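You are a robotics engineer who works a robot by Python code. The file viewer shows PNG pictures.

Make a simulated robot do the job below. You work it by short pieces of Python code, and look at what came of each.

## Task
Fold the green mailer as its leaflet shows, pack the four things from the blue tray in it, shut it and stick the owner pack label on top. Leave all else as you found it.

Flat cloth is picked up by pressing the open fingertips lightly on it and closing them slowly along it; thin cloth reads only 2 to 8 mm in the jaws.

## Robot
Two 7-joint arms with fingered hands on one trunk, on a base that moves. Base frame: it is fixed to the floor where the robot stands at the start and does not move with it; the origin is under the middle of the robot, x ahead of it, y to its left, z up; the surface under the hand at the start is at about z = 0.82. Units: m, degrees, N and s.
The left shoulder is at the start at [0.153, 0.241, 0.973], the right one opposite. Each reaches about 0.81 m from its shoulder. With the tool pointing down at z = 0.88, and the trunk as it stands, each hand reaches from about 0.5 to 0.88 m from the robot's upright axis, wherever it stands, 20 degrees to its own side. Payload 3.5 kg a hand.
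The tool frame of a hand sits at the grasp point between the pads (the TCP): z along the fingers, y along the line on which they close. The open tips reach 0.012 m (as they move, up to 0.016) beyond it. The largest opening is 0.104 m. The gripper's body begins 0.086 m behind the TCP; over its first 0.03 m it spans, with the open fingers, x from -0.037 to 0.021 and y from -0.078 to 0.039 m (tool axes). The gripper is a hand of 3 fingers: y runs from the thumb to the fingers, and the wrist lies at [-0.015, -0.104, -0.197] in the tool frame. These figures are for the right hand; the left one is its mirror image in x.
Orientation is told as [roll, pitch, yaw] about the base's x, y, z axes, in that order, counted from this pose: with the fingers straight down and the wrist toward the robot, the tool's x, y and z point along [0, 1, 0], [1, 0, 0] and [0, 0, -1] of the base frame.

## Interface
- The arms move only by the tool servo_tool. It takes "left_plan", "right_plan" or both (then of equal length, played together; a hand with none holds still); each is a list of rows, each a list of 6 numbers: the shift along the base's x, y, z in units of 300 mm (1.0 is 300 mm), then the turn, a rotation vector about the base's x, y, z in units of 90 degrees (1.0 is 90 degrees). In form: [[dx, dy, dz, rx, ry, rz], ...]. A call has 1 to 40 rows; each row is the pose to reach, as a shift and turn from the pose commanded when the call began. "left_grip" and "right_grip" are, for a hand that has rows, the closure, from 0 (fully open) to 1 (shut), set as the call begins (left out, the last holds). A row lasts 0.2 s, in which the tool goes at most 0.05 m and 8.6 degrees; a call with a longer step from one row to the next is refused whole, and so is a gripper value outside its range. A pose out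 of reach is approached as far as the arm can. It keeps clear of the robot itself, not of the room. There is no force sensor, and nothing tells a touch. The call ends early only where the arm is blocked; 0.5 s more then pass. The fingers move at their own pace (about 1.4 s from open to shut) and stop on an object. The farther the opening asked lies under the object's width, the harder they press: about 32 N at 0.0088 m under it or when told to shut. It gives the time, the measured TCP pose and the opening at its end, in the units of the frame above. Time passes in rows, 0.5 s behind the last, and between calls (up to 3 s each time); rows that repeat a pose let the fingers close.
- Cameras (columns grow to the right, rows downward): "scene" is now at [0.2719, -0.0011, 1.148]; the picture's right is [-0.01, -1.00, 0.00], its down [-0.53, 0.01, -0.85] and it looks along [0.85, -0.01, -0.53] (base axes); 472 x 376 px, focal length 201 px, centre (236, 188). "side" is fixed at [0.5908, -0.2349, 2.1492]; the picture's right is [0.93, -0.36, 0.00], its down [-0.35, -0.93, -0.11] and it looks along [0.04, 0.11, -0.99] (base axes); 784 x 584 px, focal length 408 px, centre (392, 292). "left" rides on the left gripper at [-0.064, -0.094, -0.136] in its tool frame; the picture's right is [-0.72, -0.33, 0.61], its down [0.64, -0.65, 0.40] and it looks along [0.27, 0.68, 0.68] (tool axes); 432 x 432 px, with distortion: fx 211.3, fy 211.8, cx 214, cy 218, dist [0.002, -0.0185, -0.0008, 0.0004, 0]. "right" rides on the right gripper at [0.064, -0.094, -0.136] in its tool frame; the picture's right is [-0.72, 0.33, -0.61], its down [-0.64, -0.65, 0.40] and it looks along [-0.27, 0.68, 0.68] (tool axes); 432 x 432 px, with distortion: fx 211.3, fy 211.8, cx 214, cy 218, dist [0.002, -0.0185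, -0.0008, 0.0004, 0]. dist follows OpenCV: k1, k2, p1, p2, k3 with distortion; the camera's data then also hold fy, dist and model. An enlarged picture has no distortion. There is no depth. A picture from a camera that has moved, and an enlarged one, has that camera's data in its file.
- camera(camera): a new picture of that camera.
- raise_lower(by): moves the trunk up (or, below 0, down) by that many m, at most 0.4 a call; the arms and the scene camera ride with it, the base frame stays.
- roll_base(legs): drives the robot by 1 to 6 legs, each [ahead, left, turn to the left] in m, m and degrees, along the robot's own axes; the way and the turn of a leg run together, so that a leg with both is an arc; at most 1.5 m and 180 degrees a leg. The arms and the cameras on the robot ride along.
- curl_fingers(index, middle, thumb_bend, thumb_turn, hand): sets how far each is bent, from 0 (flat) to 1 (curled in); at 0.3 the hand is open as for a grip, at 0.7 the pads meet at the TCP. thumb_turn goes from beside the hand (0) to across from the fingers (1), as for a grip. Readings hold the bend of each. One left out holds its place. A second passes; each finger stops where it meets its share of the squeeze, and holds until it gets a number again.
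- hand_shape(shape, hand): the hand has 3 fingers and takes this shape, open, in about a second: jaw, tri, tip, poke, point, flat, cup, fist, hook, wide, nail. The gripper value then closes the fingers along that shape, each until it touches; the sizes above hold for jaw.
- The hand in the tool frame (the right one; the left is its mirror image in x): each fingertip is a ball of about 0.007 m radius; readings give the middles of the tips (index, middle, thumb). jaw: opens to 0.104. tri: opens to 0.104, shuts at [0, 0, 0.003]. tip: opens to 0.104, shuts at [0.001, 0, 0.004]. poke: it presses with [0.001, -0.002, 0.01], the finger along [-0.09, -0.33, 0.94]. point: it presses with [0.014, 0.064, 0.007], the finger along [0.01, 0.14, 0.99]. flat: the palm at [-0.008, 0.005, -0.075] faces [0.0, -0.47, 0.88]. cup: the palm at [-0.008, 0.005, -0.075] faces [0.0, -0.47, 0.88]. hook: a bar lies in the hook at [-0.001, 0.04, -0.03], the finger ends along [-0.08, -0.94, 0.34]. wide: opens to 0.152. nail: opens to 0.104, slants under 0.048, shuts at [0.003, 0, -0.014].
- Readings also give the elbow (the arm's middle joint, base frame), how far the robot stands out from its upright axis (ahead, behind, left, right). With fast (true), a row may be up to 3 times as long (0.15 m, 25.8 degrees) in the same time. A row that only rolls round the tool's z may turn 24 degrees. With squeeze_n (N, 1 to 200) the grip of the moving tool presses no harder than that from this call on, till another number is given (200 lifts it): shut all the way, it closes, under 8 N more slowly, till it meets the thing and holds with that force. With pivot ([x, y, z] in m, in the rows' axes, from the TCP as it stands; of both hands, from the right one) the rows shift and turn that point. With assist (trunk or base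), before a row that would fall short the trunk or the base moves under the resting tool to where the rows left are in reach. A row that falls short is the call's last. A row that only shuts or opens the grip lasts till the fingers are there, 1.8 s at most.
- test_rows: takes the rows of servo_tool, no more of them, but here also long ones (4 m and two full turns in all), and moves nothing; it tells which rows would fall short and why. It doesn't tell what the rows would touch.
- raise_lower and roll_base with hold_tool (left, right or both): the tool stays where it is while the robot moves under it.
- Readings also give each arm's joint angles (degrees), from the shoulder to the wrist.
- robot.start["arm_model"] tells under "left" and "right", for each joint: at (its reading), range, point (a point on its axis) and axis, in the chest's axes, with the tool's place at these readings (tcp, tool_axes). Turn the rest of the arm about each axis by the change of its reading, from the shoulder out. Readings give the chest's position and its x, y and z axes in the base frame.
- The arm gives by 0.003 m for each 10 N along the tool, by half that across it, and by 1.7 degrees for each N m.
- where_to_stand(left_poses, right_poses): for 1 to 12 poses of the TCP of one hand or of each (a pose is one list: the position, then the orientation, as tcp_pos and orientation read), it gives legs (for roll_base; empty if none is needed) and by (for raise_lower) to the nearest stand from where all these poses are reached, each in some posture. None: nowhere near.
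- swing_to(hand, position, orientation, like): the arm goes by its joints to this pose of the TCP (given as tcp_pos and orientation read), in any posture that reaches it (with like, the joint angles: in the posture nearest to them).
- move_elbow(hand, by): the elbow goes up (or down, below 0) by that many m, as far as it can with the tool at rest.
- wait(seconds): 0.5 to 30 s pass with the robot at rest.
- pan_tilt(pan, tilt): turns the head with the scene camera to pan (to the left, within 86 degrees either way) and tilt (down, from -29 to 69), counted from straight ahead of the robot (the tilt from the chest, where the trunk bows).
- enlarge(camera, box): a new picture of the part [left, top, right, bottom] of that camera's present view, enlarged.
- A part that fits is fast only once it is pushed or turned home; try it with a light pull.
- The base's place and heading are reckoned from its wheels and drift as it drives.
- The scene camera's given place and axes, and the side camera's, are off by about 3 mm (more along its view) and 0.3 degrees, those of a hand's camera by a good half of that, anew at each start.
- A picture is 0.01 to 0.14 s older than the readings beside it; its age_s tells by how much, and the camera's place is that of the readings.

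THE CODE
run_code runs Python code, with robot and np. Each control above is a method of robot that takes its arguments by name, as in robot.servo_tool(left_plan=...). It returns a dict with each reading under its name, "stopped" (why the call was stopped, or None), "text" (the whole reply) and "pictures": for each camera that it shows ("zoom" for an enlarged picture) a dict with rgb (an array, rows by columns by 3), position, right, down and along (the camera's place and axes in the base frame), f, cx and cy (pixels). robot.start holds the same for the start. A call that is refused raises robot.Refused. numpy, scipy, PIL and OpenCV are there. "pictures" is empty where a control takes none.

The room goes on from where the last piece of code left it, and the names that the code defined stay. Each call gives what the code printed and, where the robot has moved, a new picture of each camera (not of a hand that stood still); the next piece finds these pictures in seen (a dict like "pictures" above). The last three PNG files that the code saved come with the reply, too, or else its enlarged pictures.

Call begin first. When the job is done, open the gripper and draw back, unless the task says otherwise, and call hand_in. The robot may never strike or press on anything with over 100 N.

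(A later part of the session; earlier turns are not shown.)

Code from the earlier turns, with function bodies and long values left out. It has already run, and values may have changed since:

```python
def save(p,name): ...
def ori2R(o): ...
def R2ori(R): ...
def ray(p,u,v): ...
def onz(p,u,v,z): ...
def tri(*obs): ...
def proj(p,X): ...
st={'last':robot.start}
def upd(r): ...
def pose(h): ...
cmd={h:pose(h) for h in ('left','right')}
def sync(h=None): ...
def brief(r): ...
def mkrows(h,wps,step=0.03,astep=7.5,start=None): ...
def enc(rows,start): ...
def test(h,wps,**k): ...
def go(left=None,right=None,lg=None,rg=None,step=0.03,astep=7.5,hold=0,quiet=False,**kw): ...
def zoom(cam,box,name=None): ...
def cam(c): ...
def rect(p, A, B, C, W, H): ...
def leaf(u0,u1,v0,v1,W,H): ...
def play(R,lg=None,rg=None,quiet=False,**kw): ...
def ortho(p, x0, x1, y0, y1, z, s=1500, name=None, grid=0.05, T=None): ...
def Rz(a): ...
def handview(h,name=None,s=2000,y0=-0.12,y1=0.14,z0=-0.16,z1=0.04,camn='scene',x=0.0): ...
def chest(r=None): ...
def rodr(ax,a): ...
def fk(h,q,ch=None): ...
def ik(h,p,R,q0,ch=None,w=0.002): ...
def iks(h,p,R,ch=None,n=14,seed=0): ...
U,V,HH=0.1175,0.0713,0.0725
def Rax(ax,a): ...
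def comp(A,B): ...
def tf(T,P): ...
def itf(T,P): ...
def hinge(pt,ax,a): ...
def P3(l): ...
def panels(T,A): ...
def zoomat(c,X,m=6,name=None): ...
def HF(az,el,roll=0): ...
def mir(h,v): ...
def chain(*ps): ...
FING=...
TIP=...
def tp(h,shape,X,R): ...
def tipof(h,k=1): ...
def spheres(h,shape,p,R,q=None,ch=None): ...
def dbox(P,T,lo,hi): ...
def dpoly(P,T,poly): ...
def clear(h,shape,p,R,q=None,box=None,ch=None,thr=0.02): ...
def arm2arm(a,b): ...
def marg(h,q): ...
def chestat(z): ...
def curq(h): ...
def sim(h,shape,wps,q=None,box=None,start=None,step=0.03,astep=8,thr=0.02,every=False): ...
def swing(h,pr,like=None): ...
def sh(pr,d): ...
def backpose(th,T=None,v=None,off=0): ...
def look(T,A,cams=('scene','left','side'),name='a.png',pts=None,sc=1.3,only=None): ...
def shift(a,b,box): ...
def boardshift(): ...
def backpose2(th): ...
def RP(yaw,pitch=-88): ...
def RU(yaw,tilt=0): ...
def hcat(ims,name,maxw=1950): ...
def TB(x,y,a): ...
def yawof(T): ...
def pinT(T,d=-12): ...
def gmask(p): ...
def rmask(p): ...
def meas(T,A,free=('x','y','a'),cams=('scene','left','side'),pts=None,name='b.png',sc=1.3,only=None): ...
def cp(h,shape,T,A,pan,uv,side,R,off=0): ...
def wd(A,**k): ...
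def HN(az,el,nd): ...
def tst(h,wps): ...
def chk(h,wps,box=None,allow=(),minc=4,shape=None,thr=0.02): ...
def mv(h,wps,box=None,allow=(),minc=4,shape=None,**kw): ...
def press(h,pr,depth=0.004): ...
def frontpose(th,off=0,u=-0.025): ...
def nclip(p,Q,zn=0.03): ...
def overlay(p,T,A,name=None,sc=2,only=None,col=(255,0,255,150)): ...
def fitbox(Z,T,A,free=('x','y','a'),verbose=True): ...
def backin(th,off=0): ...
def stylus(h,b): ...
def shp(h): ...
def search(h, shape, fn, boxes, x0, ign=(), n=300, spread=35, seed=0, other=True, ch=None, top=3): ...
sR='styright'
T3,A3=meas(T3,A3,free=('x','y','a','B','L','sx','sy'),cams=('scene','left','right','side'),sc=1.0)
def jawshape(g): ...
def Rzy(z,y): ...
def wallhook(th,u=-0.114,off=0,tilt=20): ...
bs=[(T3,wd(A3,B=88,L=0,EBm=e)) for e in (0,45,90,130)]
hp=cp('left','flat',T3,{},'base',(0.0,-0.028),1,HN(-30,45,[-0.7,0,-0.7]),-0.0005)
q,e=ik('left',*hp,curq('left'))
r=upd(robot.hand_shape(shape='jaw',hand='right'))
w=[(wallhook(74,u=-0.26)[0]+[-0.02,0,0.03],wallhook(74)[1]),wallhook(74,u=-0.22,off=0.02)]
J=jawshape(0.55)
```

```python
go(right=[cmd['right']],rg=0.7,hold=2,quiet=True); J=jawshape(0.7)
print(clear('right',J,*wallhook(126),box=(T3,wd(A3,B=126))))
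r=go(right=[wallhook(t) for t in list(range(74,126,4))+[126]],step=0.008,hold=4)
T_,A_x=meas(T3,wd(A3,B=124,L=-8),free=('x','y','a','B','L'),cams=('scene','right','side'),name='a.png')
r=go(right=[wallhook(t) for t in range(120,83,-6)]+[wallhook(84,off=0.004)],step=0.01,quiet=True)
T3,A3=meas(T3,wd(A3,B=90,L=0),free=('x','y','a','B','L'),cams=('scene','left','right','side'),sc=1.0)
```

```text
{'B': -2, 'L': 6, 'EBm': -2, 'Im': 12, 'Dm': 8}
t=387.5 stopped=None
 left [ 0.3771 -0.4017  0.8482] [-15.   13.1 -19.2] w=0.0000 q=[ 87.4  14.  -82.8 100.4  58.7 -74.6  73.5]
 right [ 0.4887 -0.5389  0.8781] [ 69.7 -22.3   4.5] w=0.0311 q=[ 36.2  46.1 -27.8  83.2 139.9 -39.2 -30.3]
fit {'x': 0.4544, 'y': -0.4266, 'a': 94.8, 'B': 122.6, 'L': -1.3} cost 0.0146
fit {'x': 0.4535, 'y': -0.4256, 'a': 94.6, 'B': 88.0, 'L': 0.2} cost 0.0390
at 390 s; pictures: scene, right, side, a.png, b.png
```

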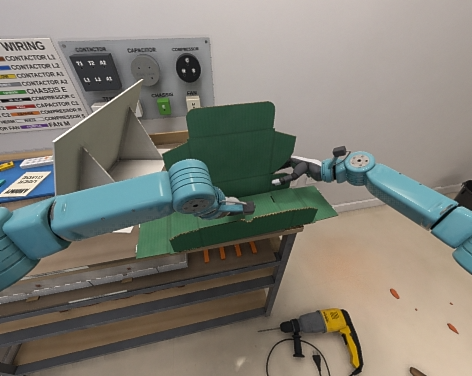

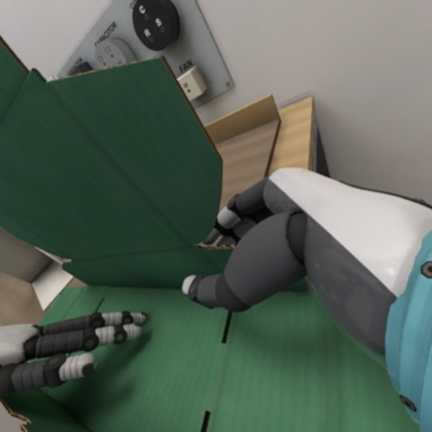

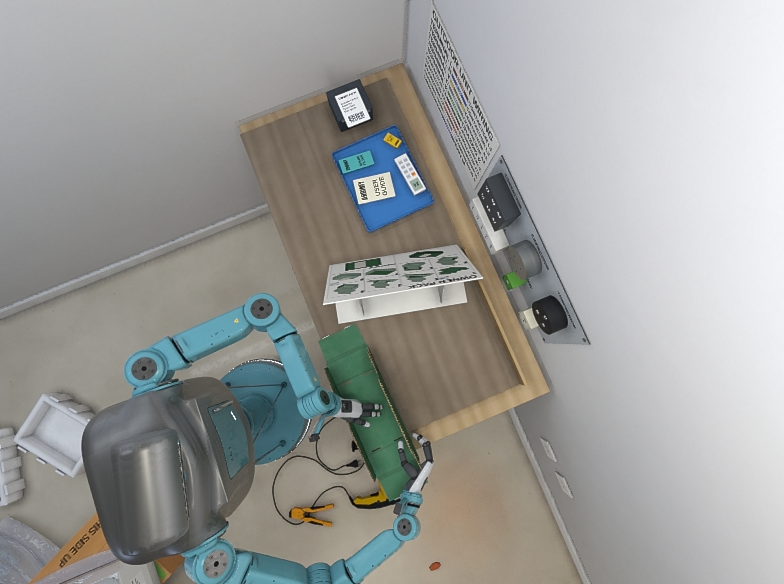

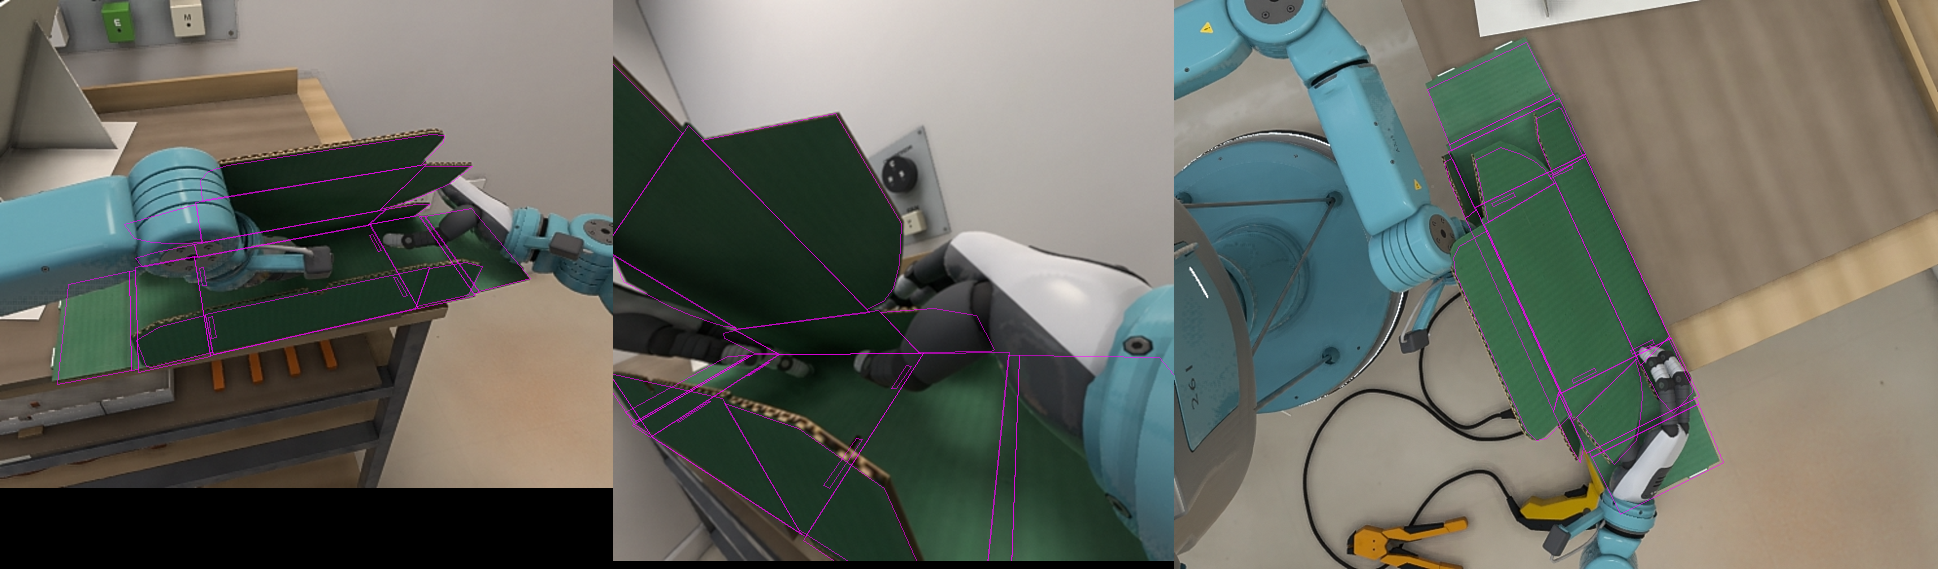

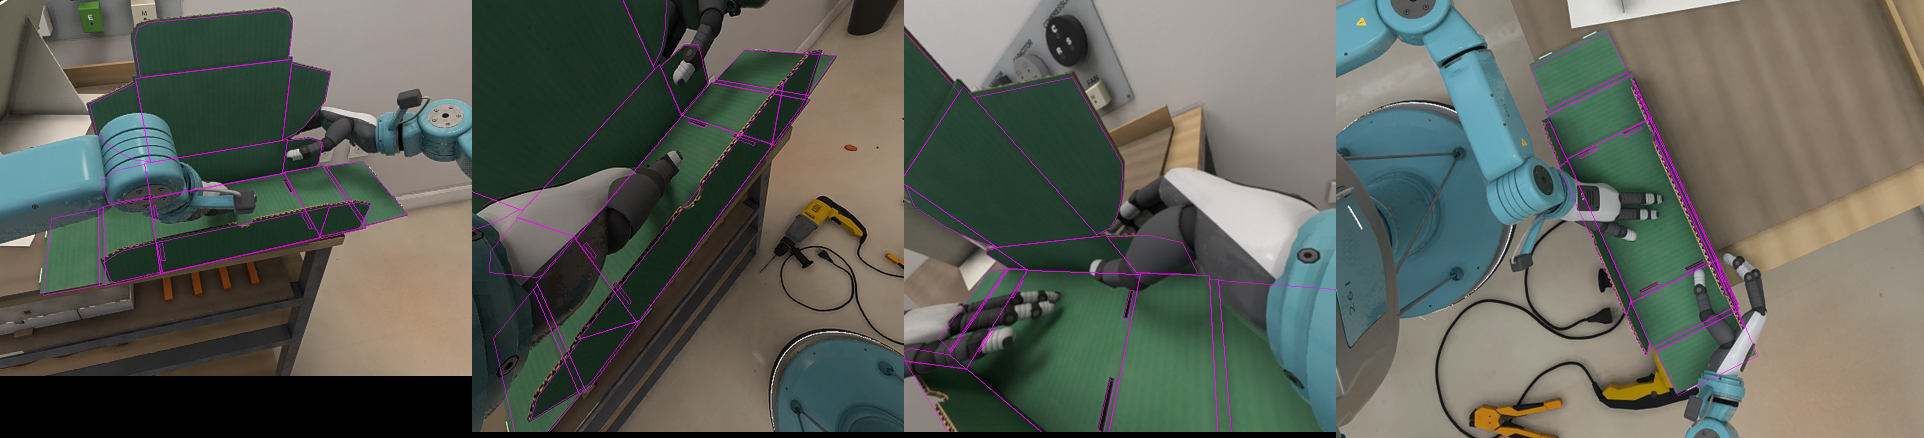

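```python
mv('right',[wallhook(84,u=-0.21,off=0.004),sh(wallhook(84,u=-0.25,off=0.004),[-0.08,0,0.06])],(T3,A3),shape=J,allow=('EBm','B'),step=0.015)
stylus('right',0.25)
for k in ('EFm','EBm'):
    for e in (100,130): print(k,e,clear('left','flat',*pose('left'),box=(T3,wd(A3,**{k:e}))))
bs=[(T3,wd(A3,EFm=e)) for e in (0,45,90,132)]
o=search('right',sR,lambda R:[cp('right',sR,*b,'EFm',(-0.162,V+0.04),-1,R) for b in bs],bs,[40,0,20],spread=40,n=500,other=True,top=5)
T3,A3=meas(T3,A3,free=('x','y','a','B','L'),cams=('scene','right','side'),name='b.png')
```

```text
right clear {'B': 12, 'L': 19, 'EBm': 8, 'Dm': 17} arms 109 reach True
[0.26, 0.93, 1.0, 1.0] [[0.0066, 0.0651, -0.0001], [-0.0092, -0.0039, -0.0472], [0.0059, -0.0035, -0.0411]]
EFm 100 {'table': 13, 'board': -1, 'base': -3, 'F': 11}
EFm 130 {'table': 13, 'board': -1, 'base': -3, 'F': 11}
EBm 100 {'table': 13, 'board': -1, 'base': -3, 'F': 11}
EBm 130 {'table': 13, 'board': -1, 'base': -3, 'F': 11}
(np.float64(0.27), array([ 21., -23.,  48.]), 17, array([ 45.,  68., -45., 102., 126., -44., -46.]))
(np.float64(0.26), array([ 47., -23.,  29.]), 20, array([ 23.,  57., -22.,  99., 130., -48., -36.]))
(np.float64(0.24), array([ 25., -10.,  36.]), 31, array([ 55.,  73., -53., 113., 105., -41.,  -8.]))
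(np.float64(0.23), array([ 46., -24.,  22.]), 34, array([ 12.,  53., -10., 106., 117., -42., -27.]))
(np.float64(0.23), array([35., -7., 27.]), 25, array([ 54.,  74., -56., 112., 111., -36.,  -2.]))
fit {'x': 0.4535, 'y': -0.4235, 'a': 94.5, 'B': 87.6, 'L': 0.6} cost 0.0333
at 397 s; pictures: scene, right, side, b.png
```

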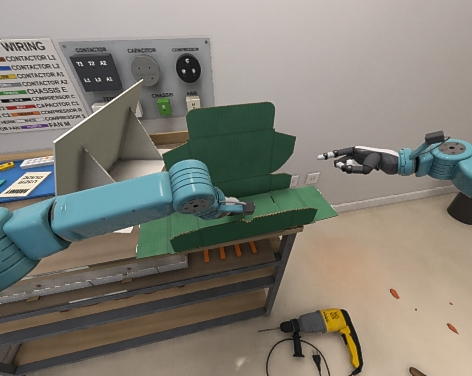

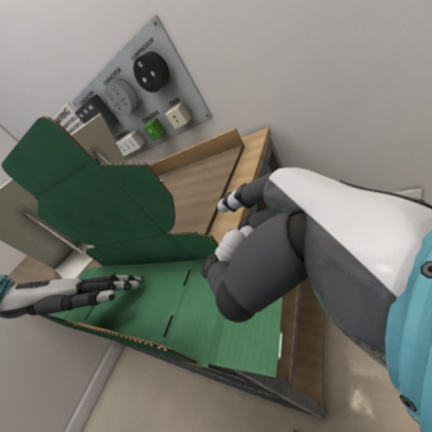

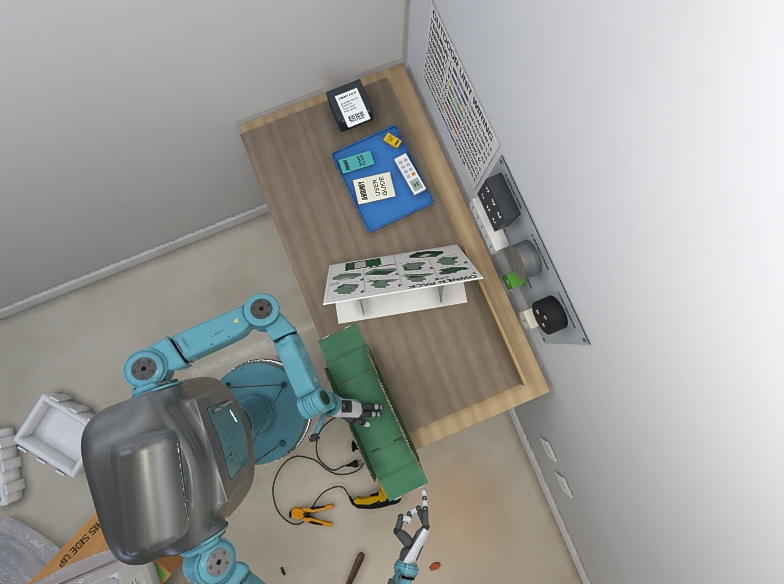

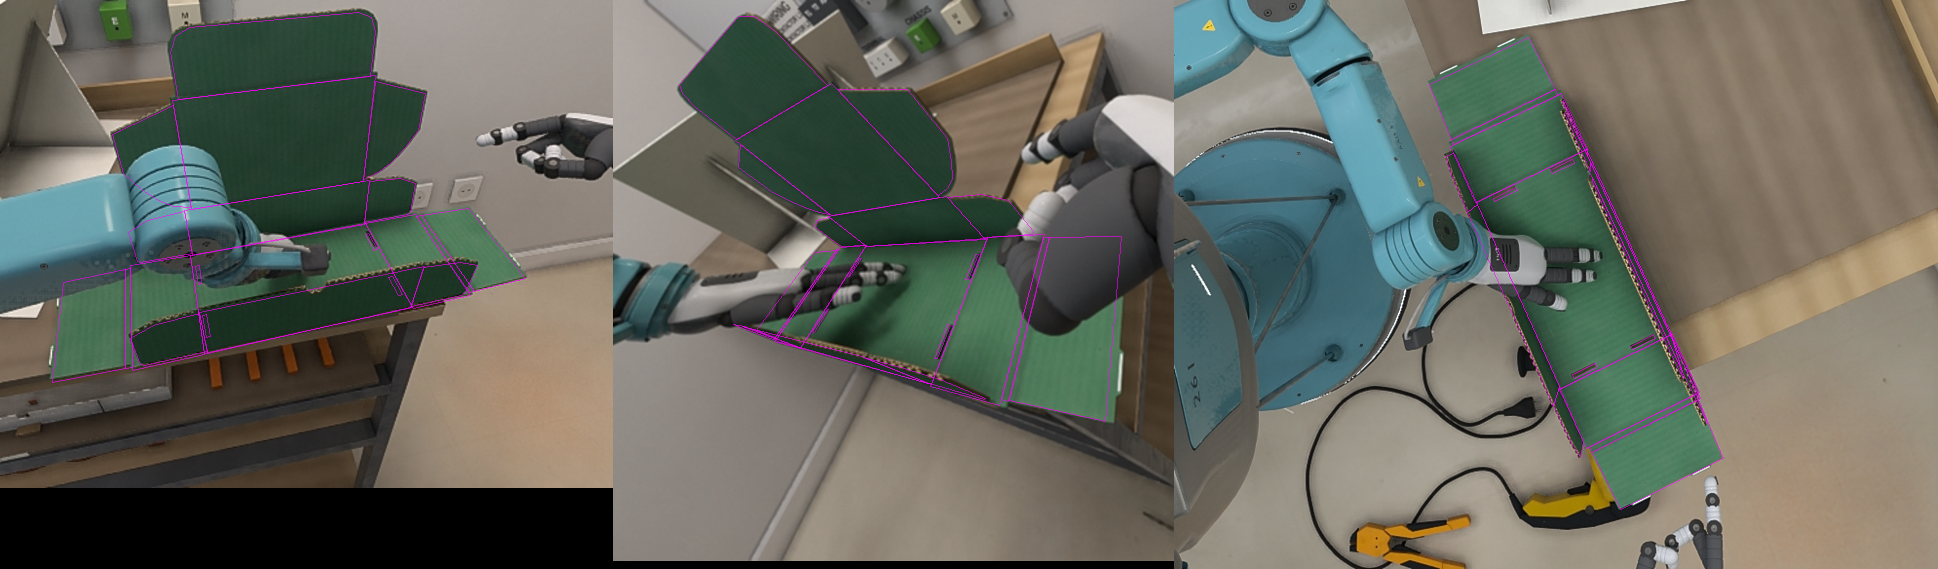

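```python
def earpose(h,k,e,R,off=0,r=0.048,z=0.036):
    s=1 if k[2]=='p' else -1; t=1 if k[1]=='F' else -1
    return cp(h,shp(h),T3,wd(A3,**{k:e}),k,(s*(0.1147+r),t*(V+z)),-1,R,off)
bs=[(T3,wd(A3,EBm=e)) for e in (0,45,90,132)]
o=search('right',sR,lambda R:[earpose('right','EBm',e,R) for e in (0,45,90,132)],bs,[35,32,12],spread=18,n=300,other=True,top=4)
Re=ori2R(o[0][1])
e0=earpose('right','EBm',0,Re,0.008)
w=[sh(e0,[-0.02,-0.09,0.04]),sh(e0,[0.002,-0.04,0]),e0]
mv('right',w,(T3,A3),minc=3)
print(tst('right',[earpose('right','EBm',e,Re) for e in range(0,133,6)]))
r=go(right=[earpose('right','EBm',e,Re) for e in range(0,133,6)],step=0.008,hold=3)
endm=[(-.2,-.09,0),(-.03,-.09,0),(-.2,.09,0),(-.03,.09,0),(-.2,-.09,.09),(-.03,.09,.09)]
T_,A_x=meas(T3,wd(A3,EBm=130),free=None,cams=('scene','left','side'),pts=endm,name='a.png')
r=go(right=[earpose('right','EBm',e,Re) for e in range(125,60,-10)],step=0.012,quiet=True)
T_,A_x=meas(T3,wd(A3,EBm=95),free=None,cams=('scene','left','side'),pts=endm,name='b.png')
```

```text
(np.float64(0.18), array([31., 40.,  2.]), 25, array([ 89.,  45., -71.,  84.,  99., -84.,  53.]))
(np.float64(0.18), array([41., 34., 17.]), 25, array([ 85.,  48., -68.,  79., 106., -80.,  36.]))
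(np.float64(0.17), array([38., 45., -1.]), 25, array([ 87.,  47., -70.,  82., 104., -82.,  59.]))
(np.float64(0.17), array([32., 44., -3.]), 24, array([ 90.,  45., -71.,  82., 101., -84.,  60.]))
right clear {'EBm': 8} arms 149 reach True
True
t=405.1 stopped=None
 left [ 0.3791 -0.4022  0.8475] [-15.1  13.2 -19.1] w=0.0000 q=[ 87.5  14.  -82.8 100.2  58.9 -74.6  73.4]
 right [ 0.439  -0.5172  0.9107] [30.5 40.1  2. ] w=0.0684 q=[ 86.1  44.3 -65.   83.5  95.9 -87.2  54.2]
at 407 s; pictures: scene, right, side, a.png, b.png
```

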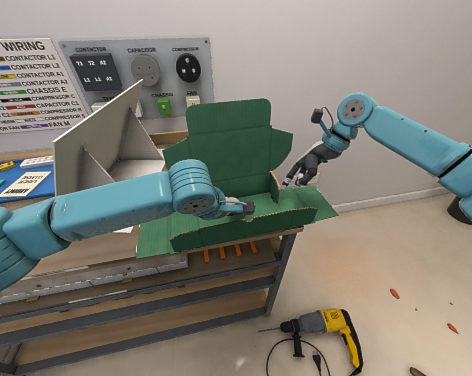

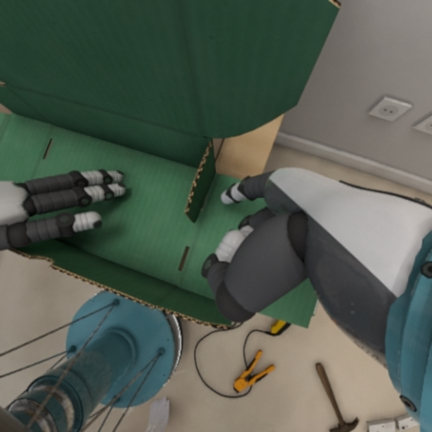

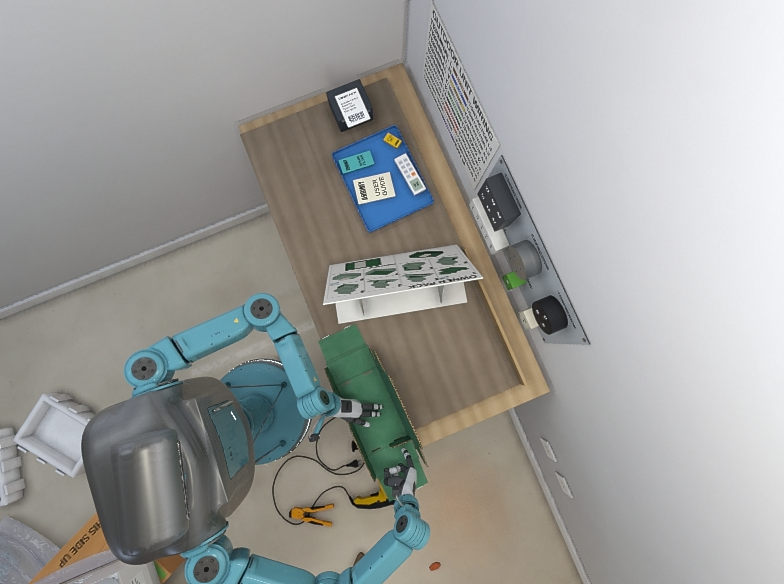

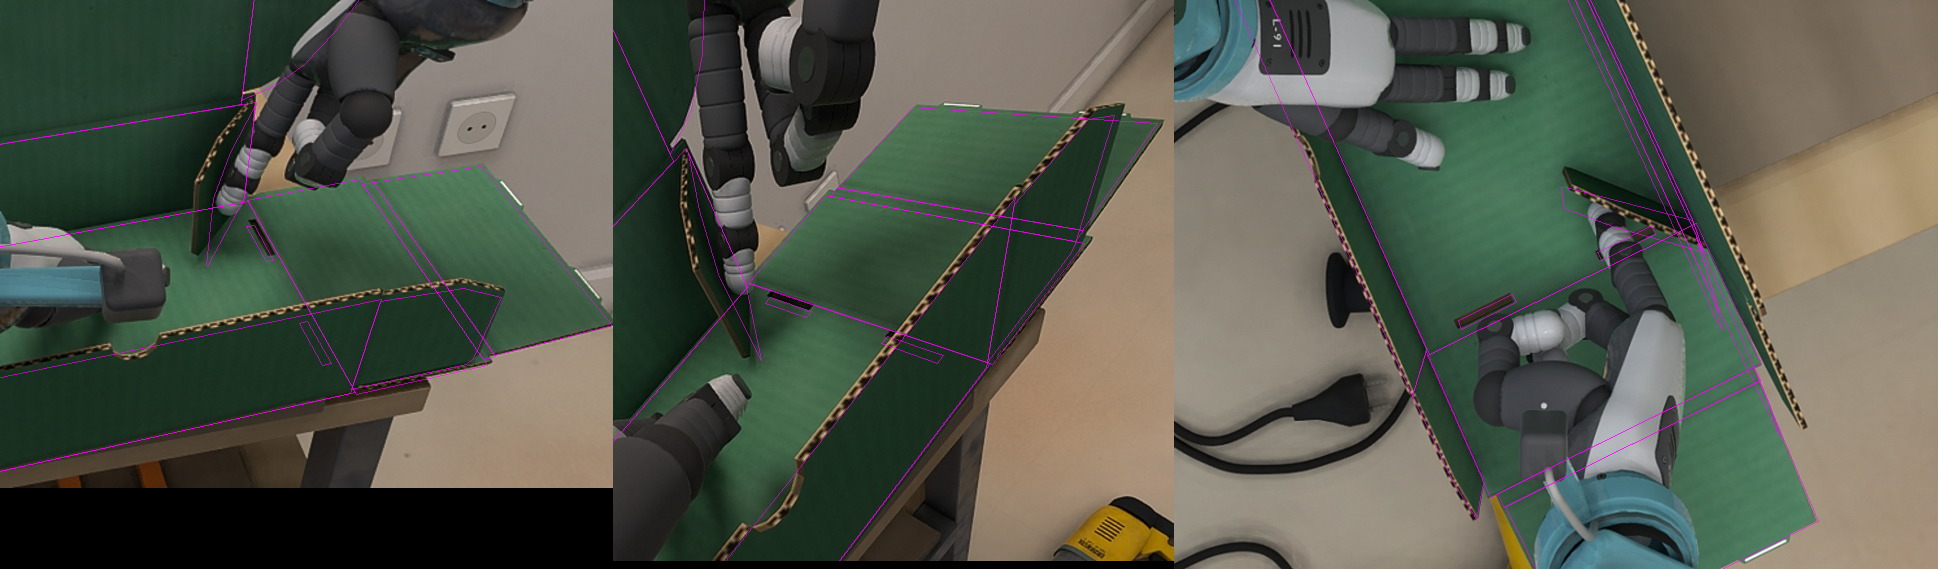

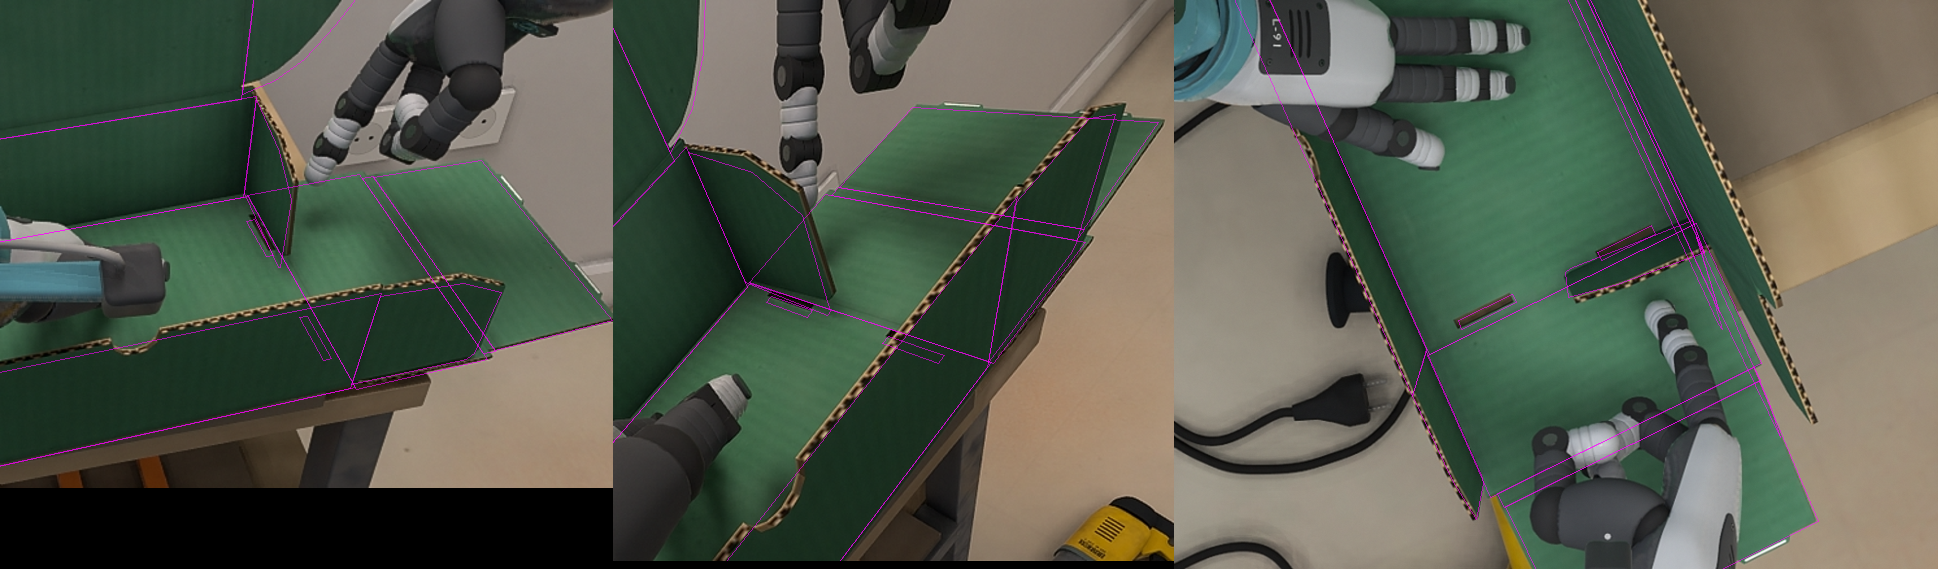

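```python
A3['EBm']=95.
T3,A3=meas(T3,A3,free=('x','y','a','B'),cams=('scene','left','side'),name=None)
bs=[(T3,wd(A3,EFm=e)) for e in (0,45,90,132)]
o=search('right',sR,lambda R:[earpose('right','EFm',e,R,z=0.03) for e in (0,45,90,132)],bs,[28,-5,32],spread=16,n=200,other=True,top=4)
Re=ori2R([x for x in o if x[2]>=15][0][1])
e0=earpose('right','EFm',0,Re,0.008,z=0.03)
w=[sh(cmd['right'],[0,-0.04,0.03]),sh(e0,[0.0,-0.07,0.07]),sh(e0,[-0.01,-0.02,0.02]),e0]
mv('right',w,(T3,A3),minc=3)
print(tst('right',[earpose('right','EFm',e,Re,z=0.03) for e in range(0,133,6)]))
r=go(right=[earpose('right','EFm',e,Re,z=0.03) for e in range(0,133,6)],step=0.008,hold=3)
T_,A_x=meas(T3,wd(A3,EFm=130),free=None,cams=('scene','left','side'),pts=endm,name='a.png')
r=go(right=[earpose('right','EFm',e,Re,z=0.03) for e in range(125,60,-10)],step=0.012,quiet=True)
T_,A_x=meas(T3,wd(A3,EFm=95),free=None,cams=('scene','left','side'),pts=endm,name='b.png')
```

```text
fit {'x': 0.4531, 'y': -0.4233, 'a': 94.3, 'B': 83.0} cost 0.0196
(np.float64(0.28), array([ 36., -18.,  30.]), 2, array([ 56.,  75., -66., 109., 138., -26., -38.]))
(np.float64(0.28), array([ 35., -18.,  29.]), 2, array([ 52.,  75., -61., 110., 133., -25., -33.]))
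(np.float64(0.27), array([ 31., -15.,  33.]), 14, array([ 74.,  76., -83., 110., 129., -27., -28.]))
(np.float64(0.27), array([ 35., -18.,  27.]), 2, array([ 39.,  73., -46., 112., 123., -26., -25.]))
right clear {'EFm': 8} arms 123 reach True
True
t=415.9 stopped=None
 left [ 0.3796 -0.4023  0.8474] [-15.1  13.2 -19.1] w=0.0000 q=[ 87.3  14.  -82.8 100.1  58.8 -74.5  73.2]
 right [ 0.3753 -0.5506  0.8485] [ 30.7 -10.   28.8] w=0.0651 q=[ 65.5  75.8 -70.7 114.2 109.8 -29.7  -5.1]
at 418 s; pictures: scene, right, side, a.png, b.png
```

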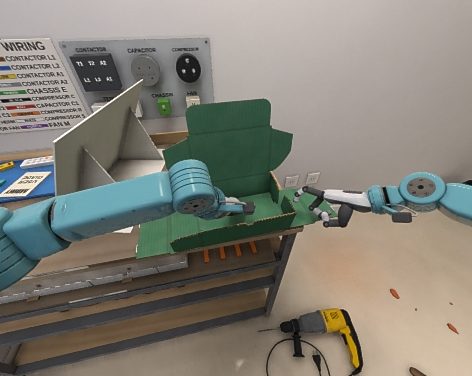

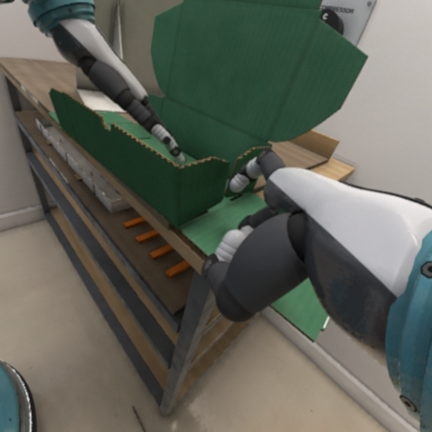

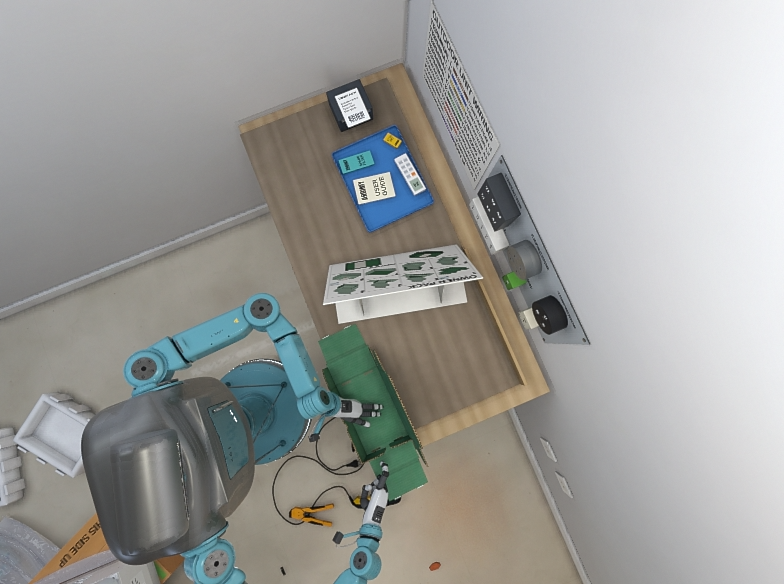

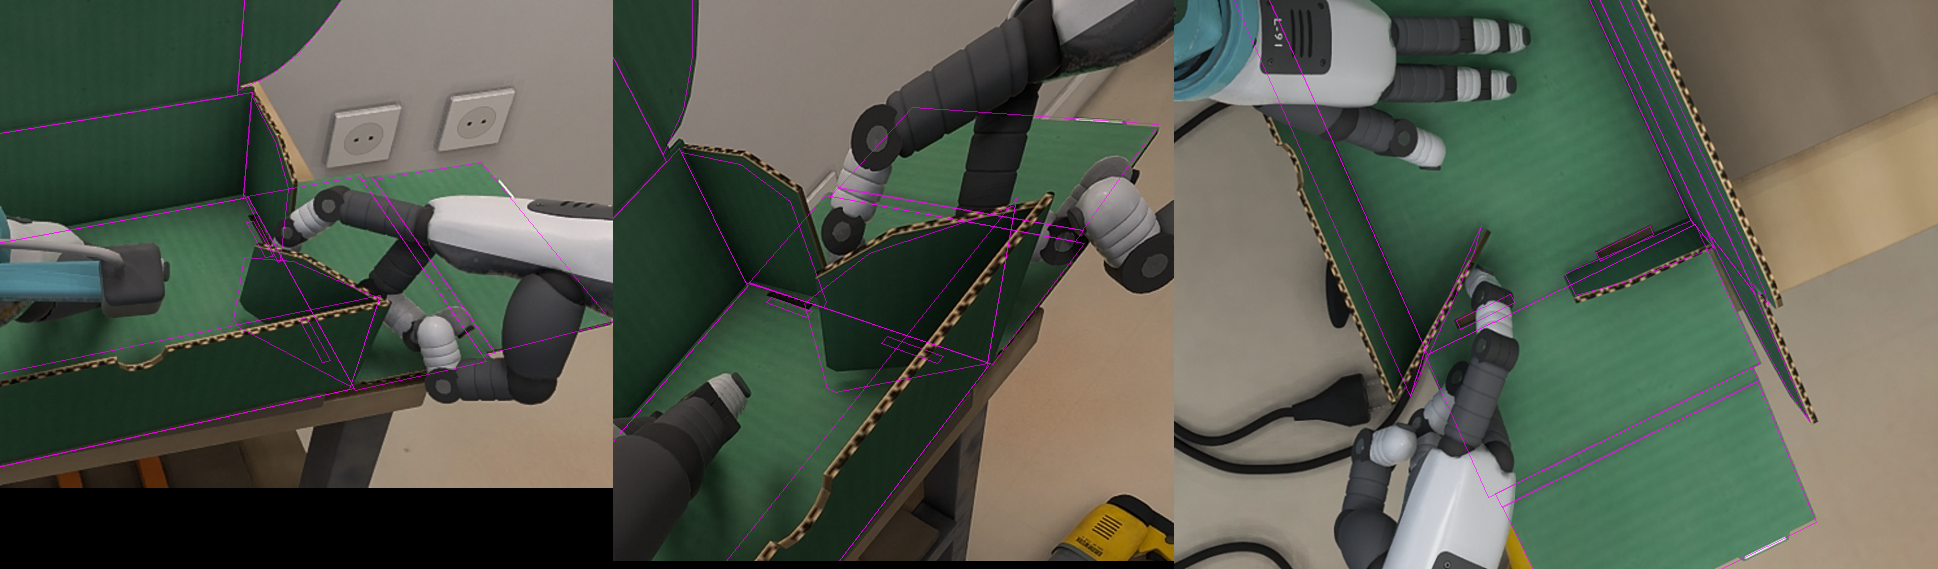

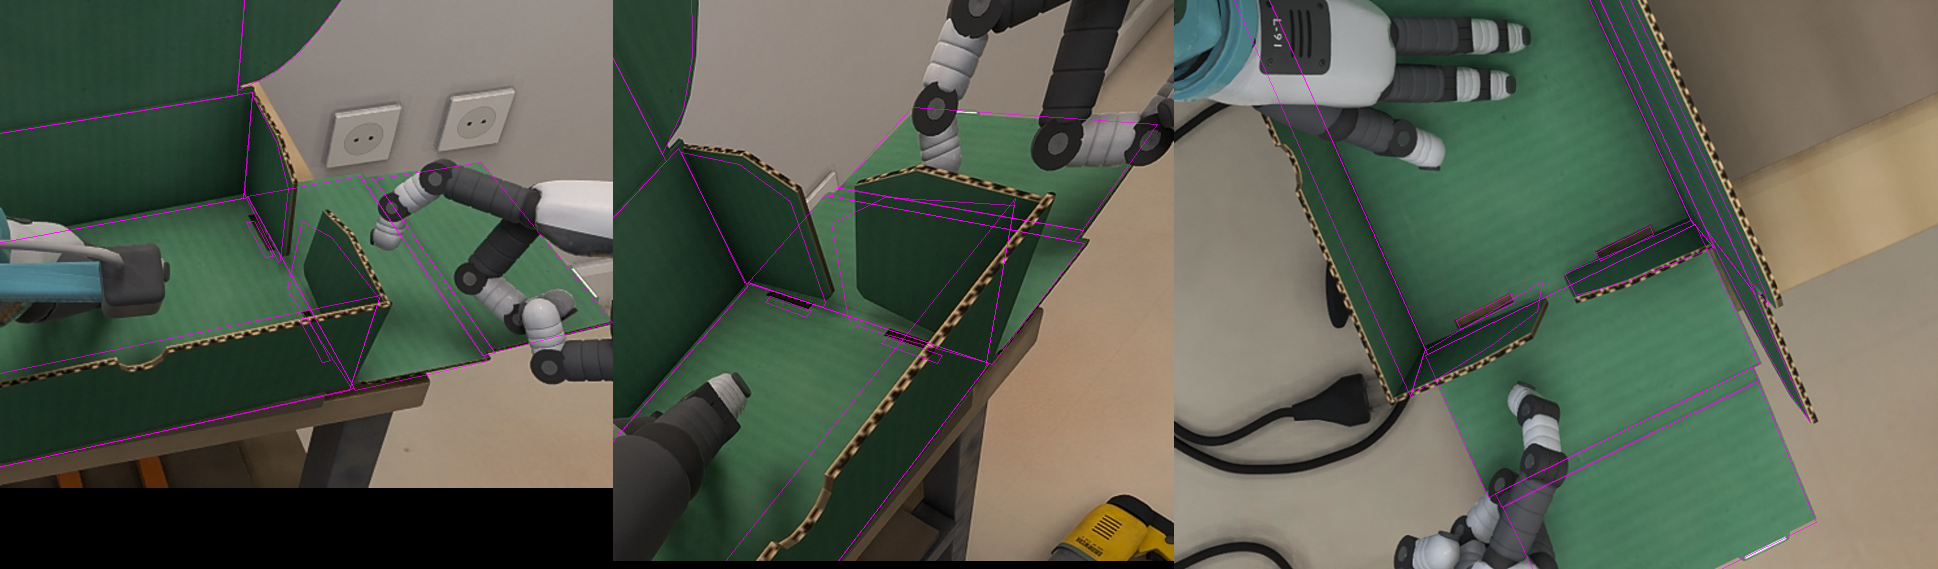

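```python
print(st['last']['right_fingertips'],st['last']['right_bend'],TIP[sR])
A3['F']=81.;A3['EFm']=87.
mv('right',[sh(cmd['right'],[0,-0.03,0.02])],(T3,A3),minc=0)
stylus('right',0.1)
bs=[(T3,wd(A3,EFm=e)) for e in (85,110,142)]
o=search('right',sR,lambda R:[earpose('right','EFm',e,R,z=0.016) for e in (85,110,142)],bs,[25,15,50],spread=25,n=300,other=True,top=4)
```

```text
[[0.0156, 0.0719, -0.0239], [-0.0092, -0.0039, -0.0472], [0.0059, -0.0035, -0.0411]] [0.22, 0.93, 1.0, 1.0] [ 0.0066  0.0651 -0.0001]
right clear {} arms 114 reach True
[0.41, 0.93, 1.0, 1.0] [[0.0056, 0.0392, 0.0079], [-0.0092, -0.0039, -0.0472], [0.0059, -0.0035, -0.0411]]
(np.float64(0.26), array([18., -9., 71.]), 39, array([ 77.,  54., -68.,  84., 121., -69., -49.]))
(np.float64(0.25), array([21., -3., 58.]), 45, array([ 78.,  58., -70.,  93., 115., -63., -29.]))
(np.float64(0.21), array([37., -6., 46.]), 33, array([ 71.,  60., -68.,  89., 127., -59., -26.]))
(np.float64(0.2), array([23., -8., 65.]), 39, array([ 76.,  55., -68.,  85., 122., -68., -42.]))
at 422 s; pictures: scene, right, side
```

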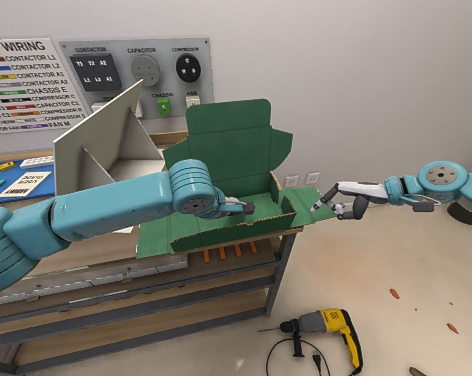

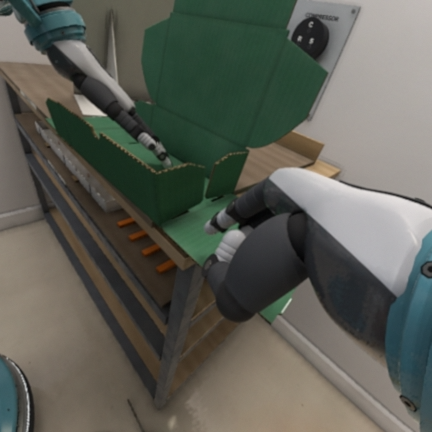

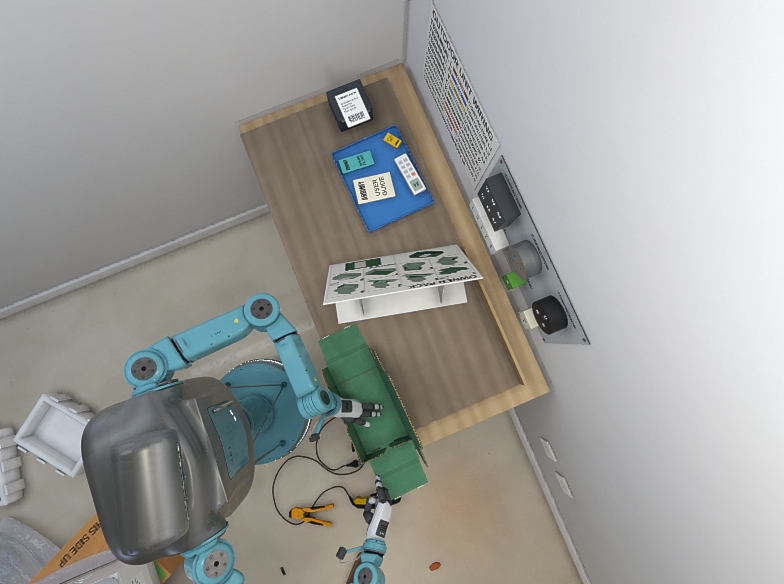

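```python
r=upd(robot.wait(seconds=1.5)); print(r['right_bend'],r['right_fingertips'],tipof('right',0))
r=upd(robot.curl_fingers(hand='right',index=0.1)); print(r['right_bend'],r['right_fingertips'])
r=upd(robot.wait(seconds=1.0)); print(r['right_bend'],r['right_fingertips'],tipof('right',0))
```

```text
[0.2, 0.93, 1.0, 1.0] [[0.0086, 0.0719, -0.0035], [-0.0092, -0.0039, -0.0472], [0.0059, -0.0035, -0.0411]] [ 0.4363 -0.5952  0.8887]
[0.11, 0.93, 1.0, 1.0] [[0.0087, 0.0836, -0.0105], [-0.0092, -0.0039, -0.0472], [0.0059, -0.0035, -0.0411]]
[0.11, 0.93, 1.0, 1.0] [[0.0087, 0.0836, -0.0105], [-0.0092, -0.0039, -0.0472], [0.0059, -0.0035, -0.0411]] [ 0.4472 -0.5931  0.8967]
at 426 s; pictures: scene, right, side
```

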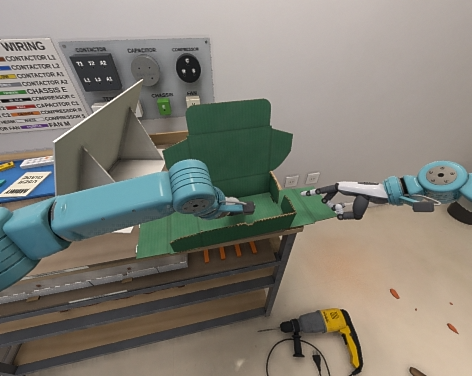

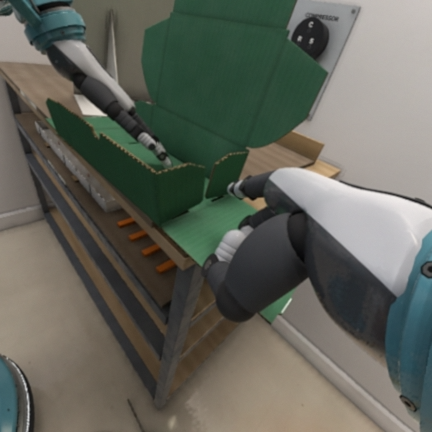

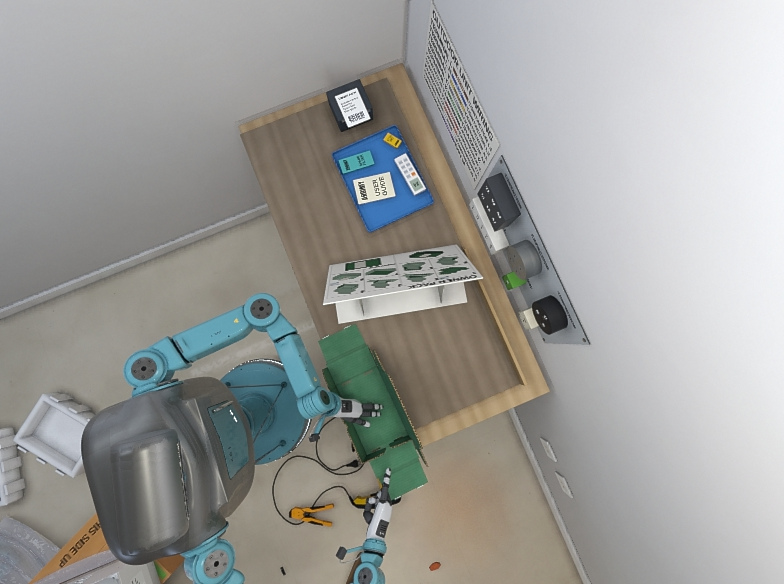

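```python
def regsty(h):
    t=mir(h,st['last'][h+'_fingertips'][0]); n='sty'+h; TIP[n]=t; tt=t*1000
    FING[n]=chain((-11,38,-80,10),(-11,33,-30,9),(-10,5,-32,8),(-10,-4,-47,7.5))+chain((8,33,-78,10),(tt[0],tt[1],tt[2],7.5))+chain((6,-25,-90,16),(5,-42,-52,12),(6,-18,-24,9),(7.5,-2,-40,7.5))
    st['shape_'+h]=n
def stylus(h,b):
    upd(robot.hand_shape(shape='poke',hand=h)); upd(robot.wait(seconds=0.5))
    for i in range(5):
        r=upd(robot.curl_fingers(hand=h,index=b))
        if abs(r[h+'_bend'][0]-b)<0.02: break
    r=upd(robot.wait(seconds=0.5)); print(r[h+'_bend'],r[h+'_fingertips']); regsty(h)
regsty('right')
mv('right',[sh(cmd['right'],[-0.02,-0.03,0.04])],(T3,A3),minc=0)
r=upd(robot.hand_shape(shape='flat',hand='right')); r=upd(robot.wait(seconds=1.5)); print(r['right_bend'])
bs=[(T3,wd(A3,EFm=e)) for e in (85,110,142)]
o=search('right','flat',lambda R:[earpose('right','EFm',e,R,z=0.018) for e in (85,110,142)],bs,[20,10,70],spread=35,n=400,other=True,top=5)
```

```text
right clear {} arms 136 reach True
[0.02, 0.0, 0.32, 0.0]
(np.float64(-0.12), array([ 4., 41., 37.]), 15, array([ 98.,  46., -81., 106.,  94., -99.,  26.]))
(np.float64(-0.13), array([-15.,  37.,  58.]), 16, array([ 95.,  49., -78., 117.,  77., -99.,  -2.]))
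(np.float64(-0.15), array([-15.,  25.,  82.]), 30, array([ 87.,  59., -72., 113.,  81., -81., -38.]))
(np.float64(-0.15), array([-13.,  44.,  92.]), 18, array([100.,  46., -83., 108.,  78., -96., -40.]))
(np.float64(-0.16), array([ 4., 41., 43.]), 14, array([  99.,   46.,  -81.,  105.,   93., -100.,   19.]))
at 429 s; pictures: scene, right, side
```

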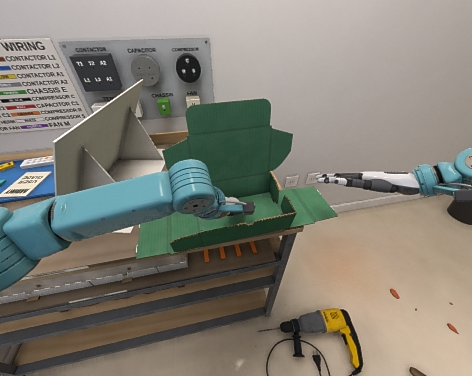

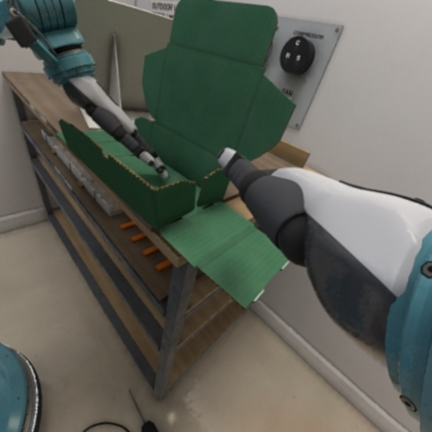

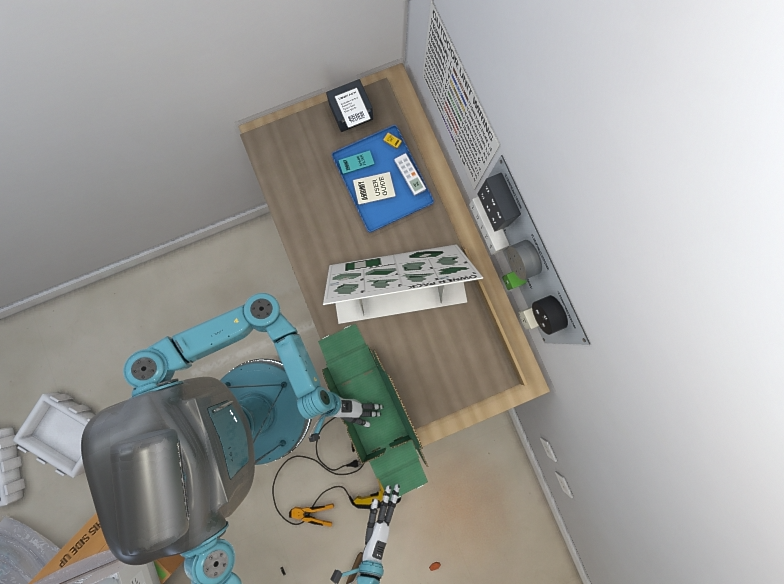

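```python
for par in [(80,25,80),(75,30,70),(90,25,80),(70,20,90)]:
    R=HF(*par); q=curq('right')
    for e in (85,140):
        pr=earpose('right','EFm',e,R,z=0.018,r=0.052); q,er=ik('right',*pr,q); print(par,e,q.round(0),round(er,2),clear('right','flat',*pr,q,box=(T3,wd(A3,EFm=e))))
```

```text
(80, 25, 80) 85 [ 74.  59. -70.  69. 141. -90. -10.] 0.0 {'base': 19, 'EFm': 0, 'Sm': 17}
(80, 25, 80) 140 [ 72.  60. -70.  81. 140. -81.  -5.] 0.0 {'board': 18, 'base': 16, 'EFm': -2}
(75, 30, 70) 85 [ 75.  63. -69.  80. 134. -82.  -9.] 0.0 {'base': 19, 'EFm': -3, 'Sm': 17}
(75, 30, 70) 140 [ 74.  64. -70.  90. 133. -74.  -3.] 0.0 {'board': 18, 'base': 16, 'F': 20, 'EFm': -6}
(90, 25, 80) 85 [  79.   48.  -72.   52.  137. -105.  -18.] 0.0 {'base': 19, 'EFm': 0, 'Sm': 17}
(90, 25, 80) 140 [ 77.  51. -72.  67. 138. -95. -12.] 0.0 {'board': 18, 'base': 16, 'EFm': -1}
(70, 20, 90) 85 [ 64.  66. -67.  80. 152. -77.  -4.] 0.0 {'base': 19, 'EFm': 0, 'Sm': 17}
(70, 20, 90) 140 [ 63.  67. -68.  90. 151. -67.  -1.] 0.0 {'board': 18, 'base': 16, 'EFm': 0}
at 429 s; pictures: none, as the robot has not moved
```

```python
Re=HF(80,25,85)
ep=lambda e,off=0:earpose('right','EFm',e,Re,off,z=0.018,r=0.052)
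mv('right',[sh(ep(85,0.05),[0,0,0.04]),ep(85,0.006)],(T3,A3),minc=3)
r=go(right=[ep(e) for e in range(86,139,6)]+[ep(139)],step=0.008,hold=3,quiet=True); print(r['right_fingertips'])
r=go(right=[ep(e) for e in range(130,75,-10)]+[ep(80,0.03)],step=0.012,quiet=True)
T_,A_x=meas(T3,wd(A3,EFm=95),free=None,cams=('scene','left','side'),pts=endm,name='b.png')
```

```text
right clear {'EFm': 7, 'Sm': 17} arms 93 reach True
[[0.0122, 0.0955, -0.0247], [-0.011, 0.1059, -0.0207], [0.0407, 0.056, -0.0471]]
at 437 s; pictures: scene, right, side, b.png
```

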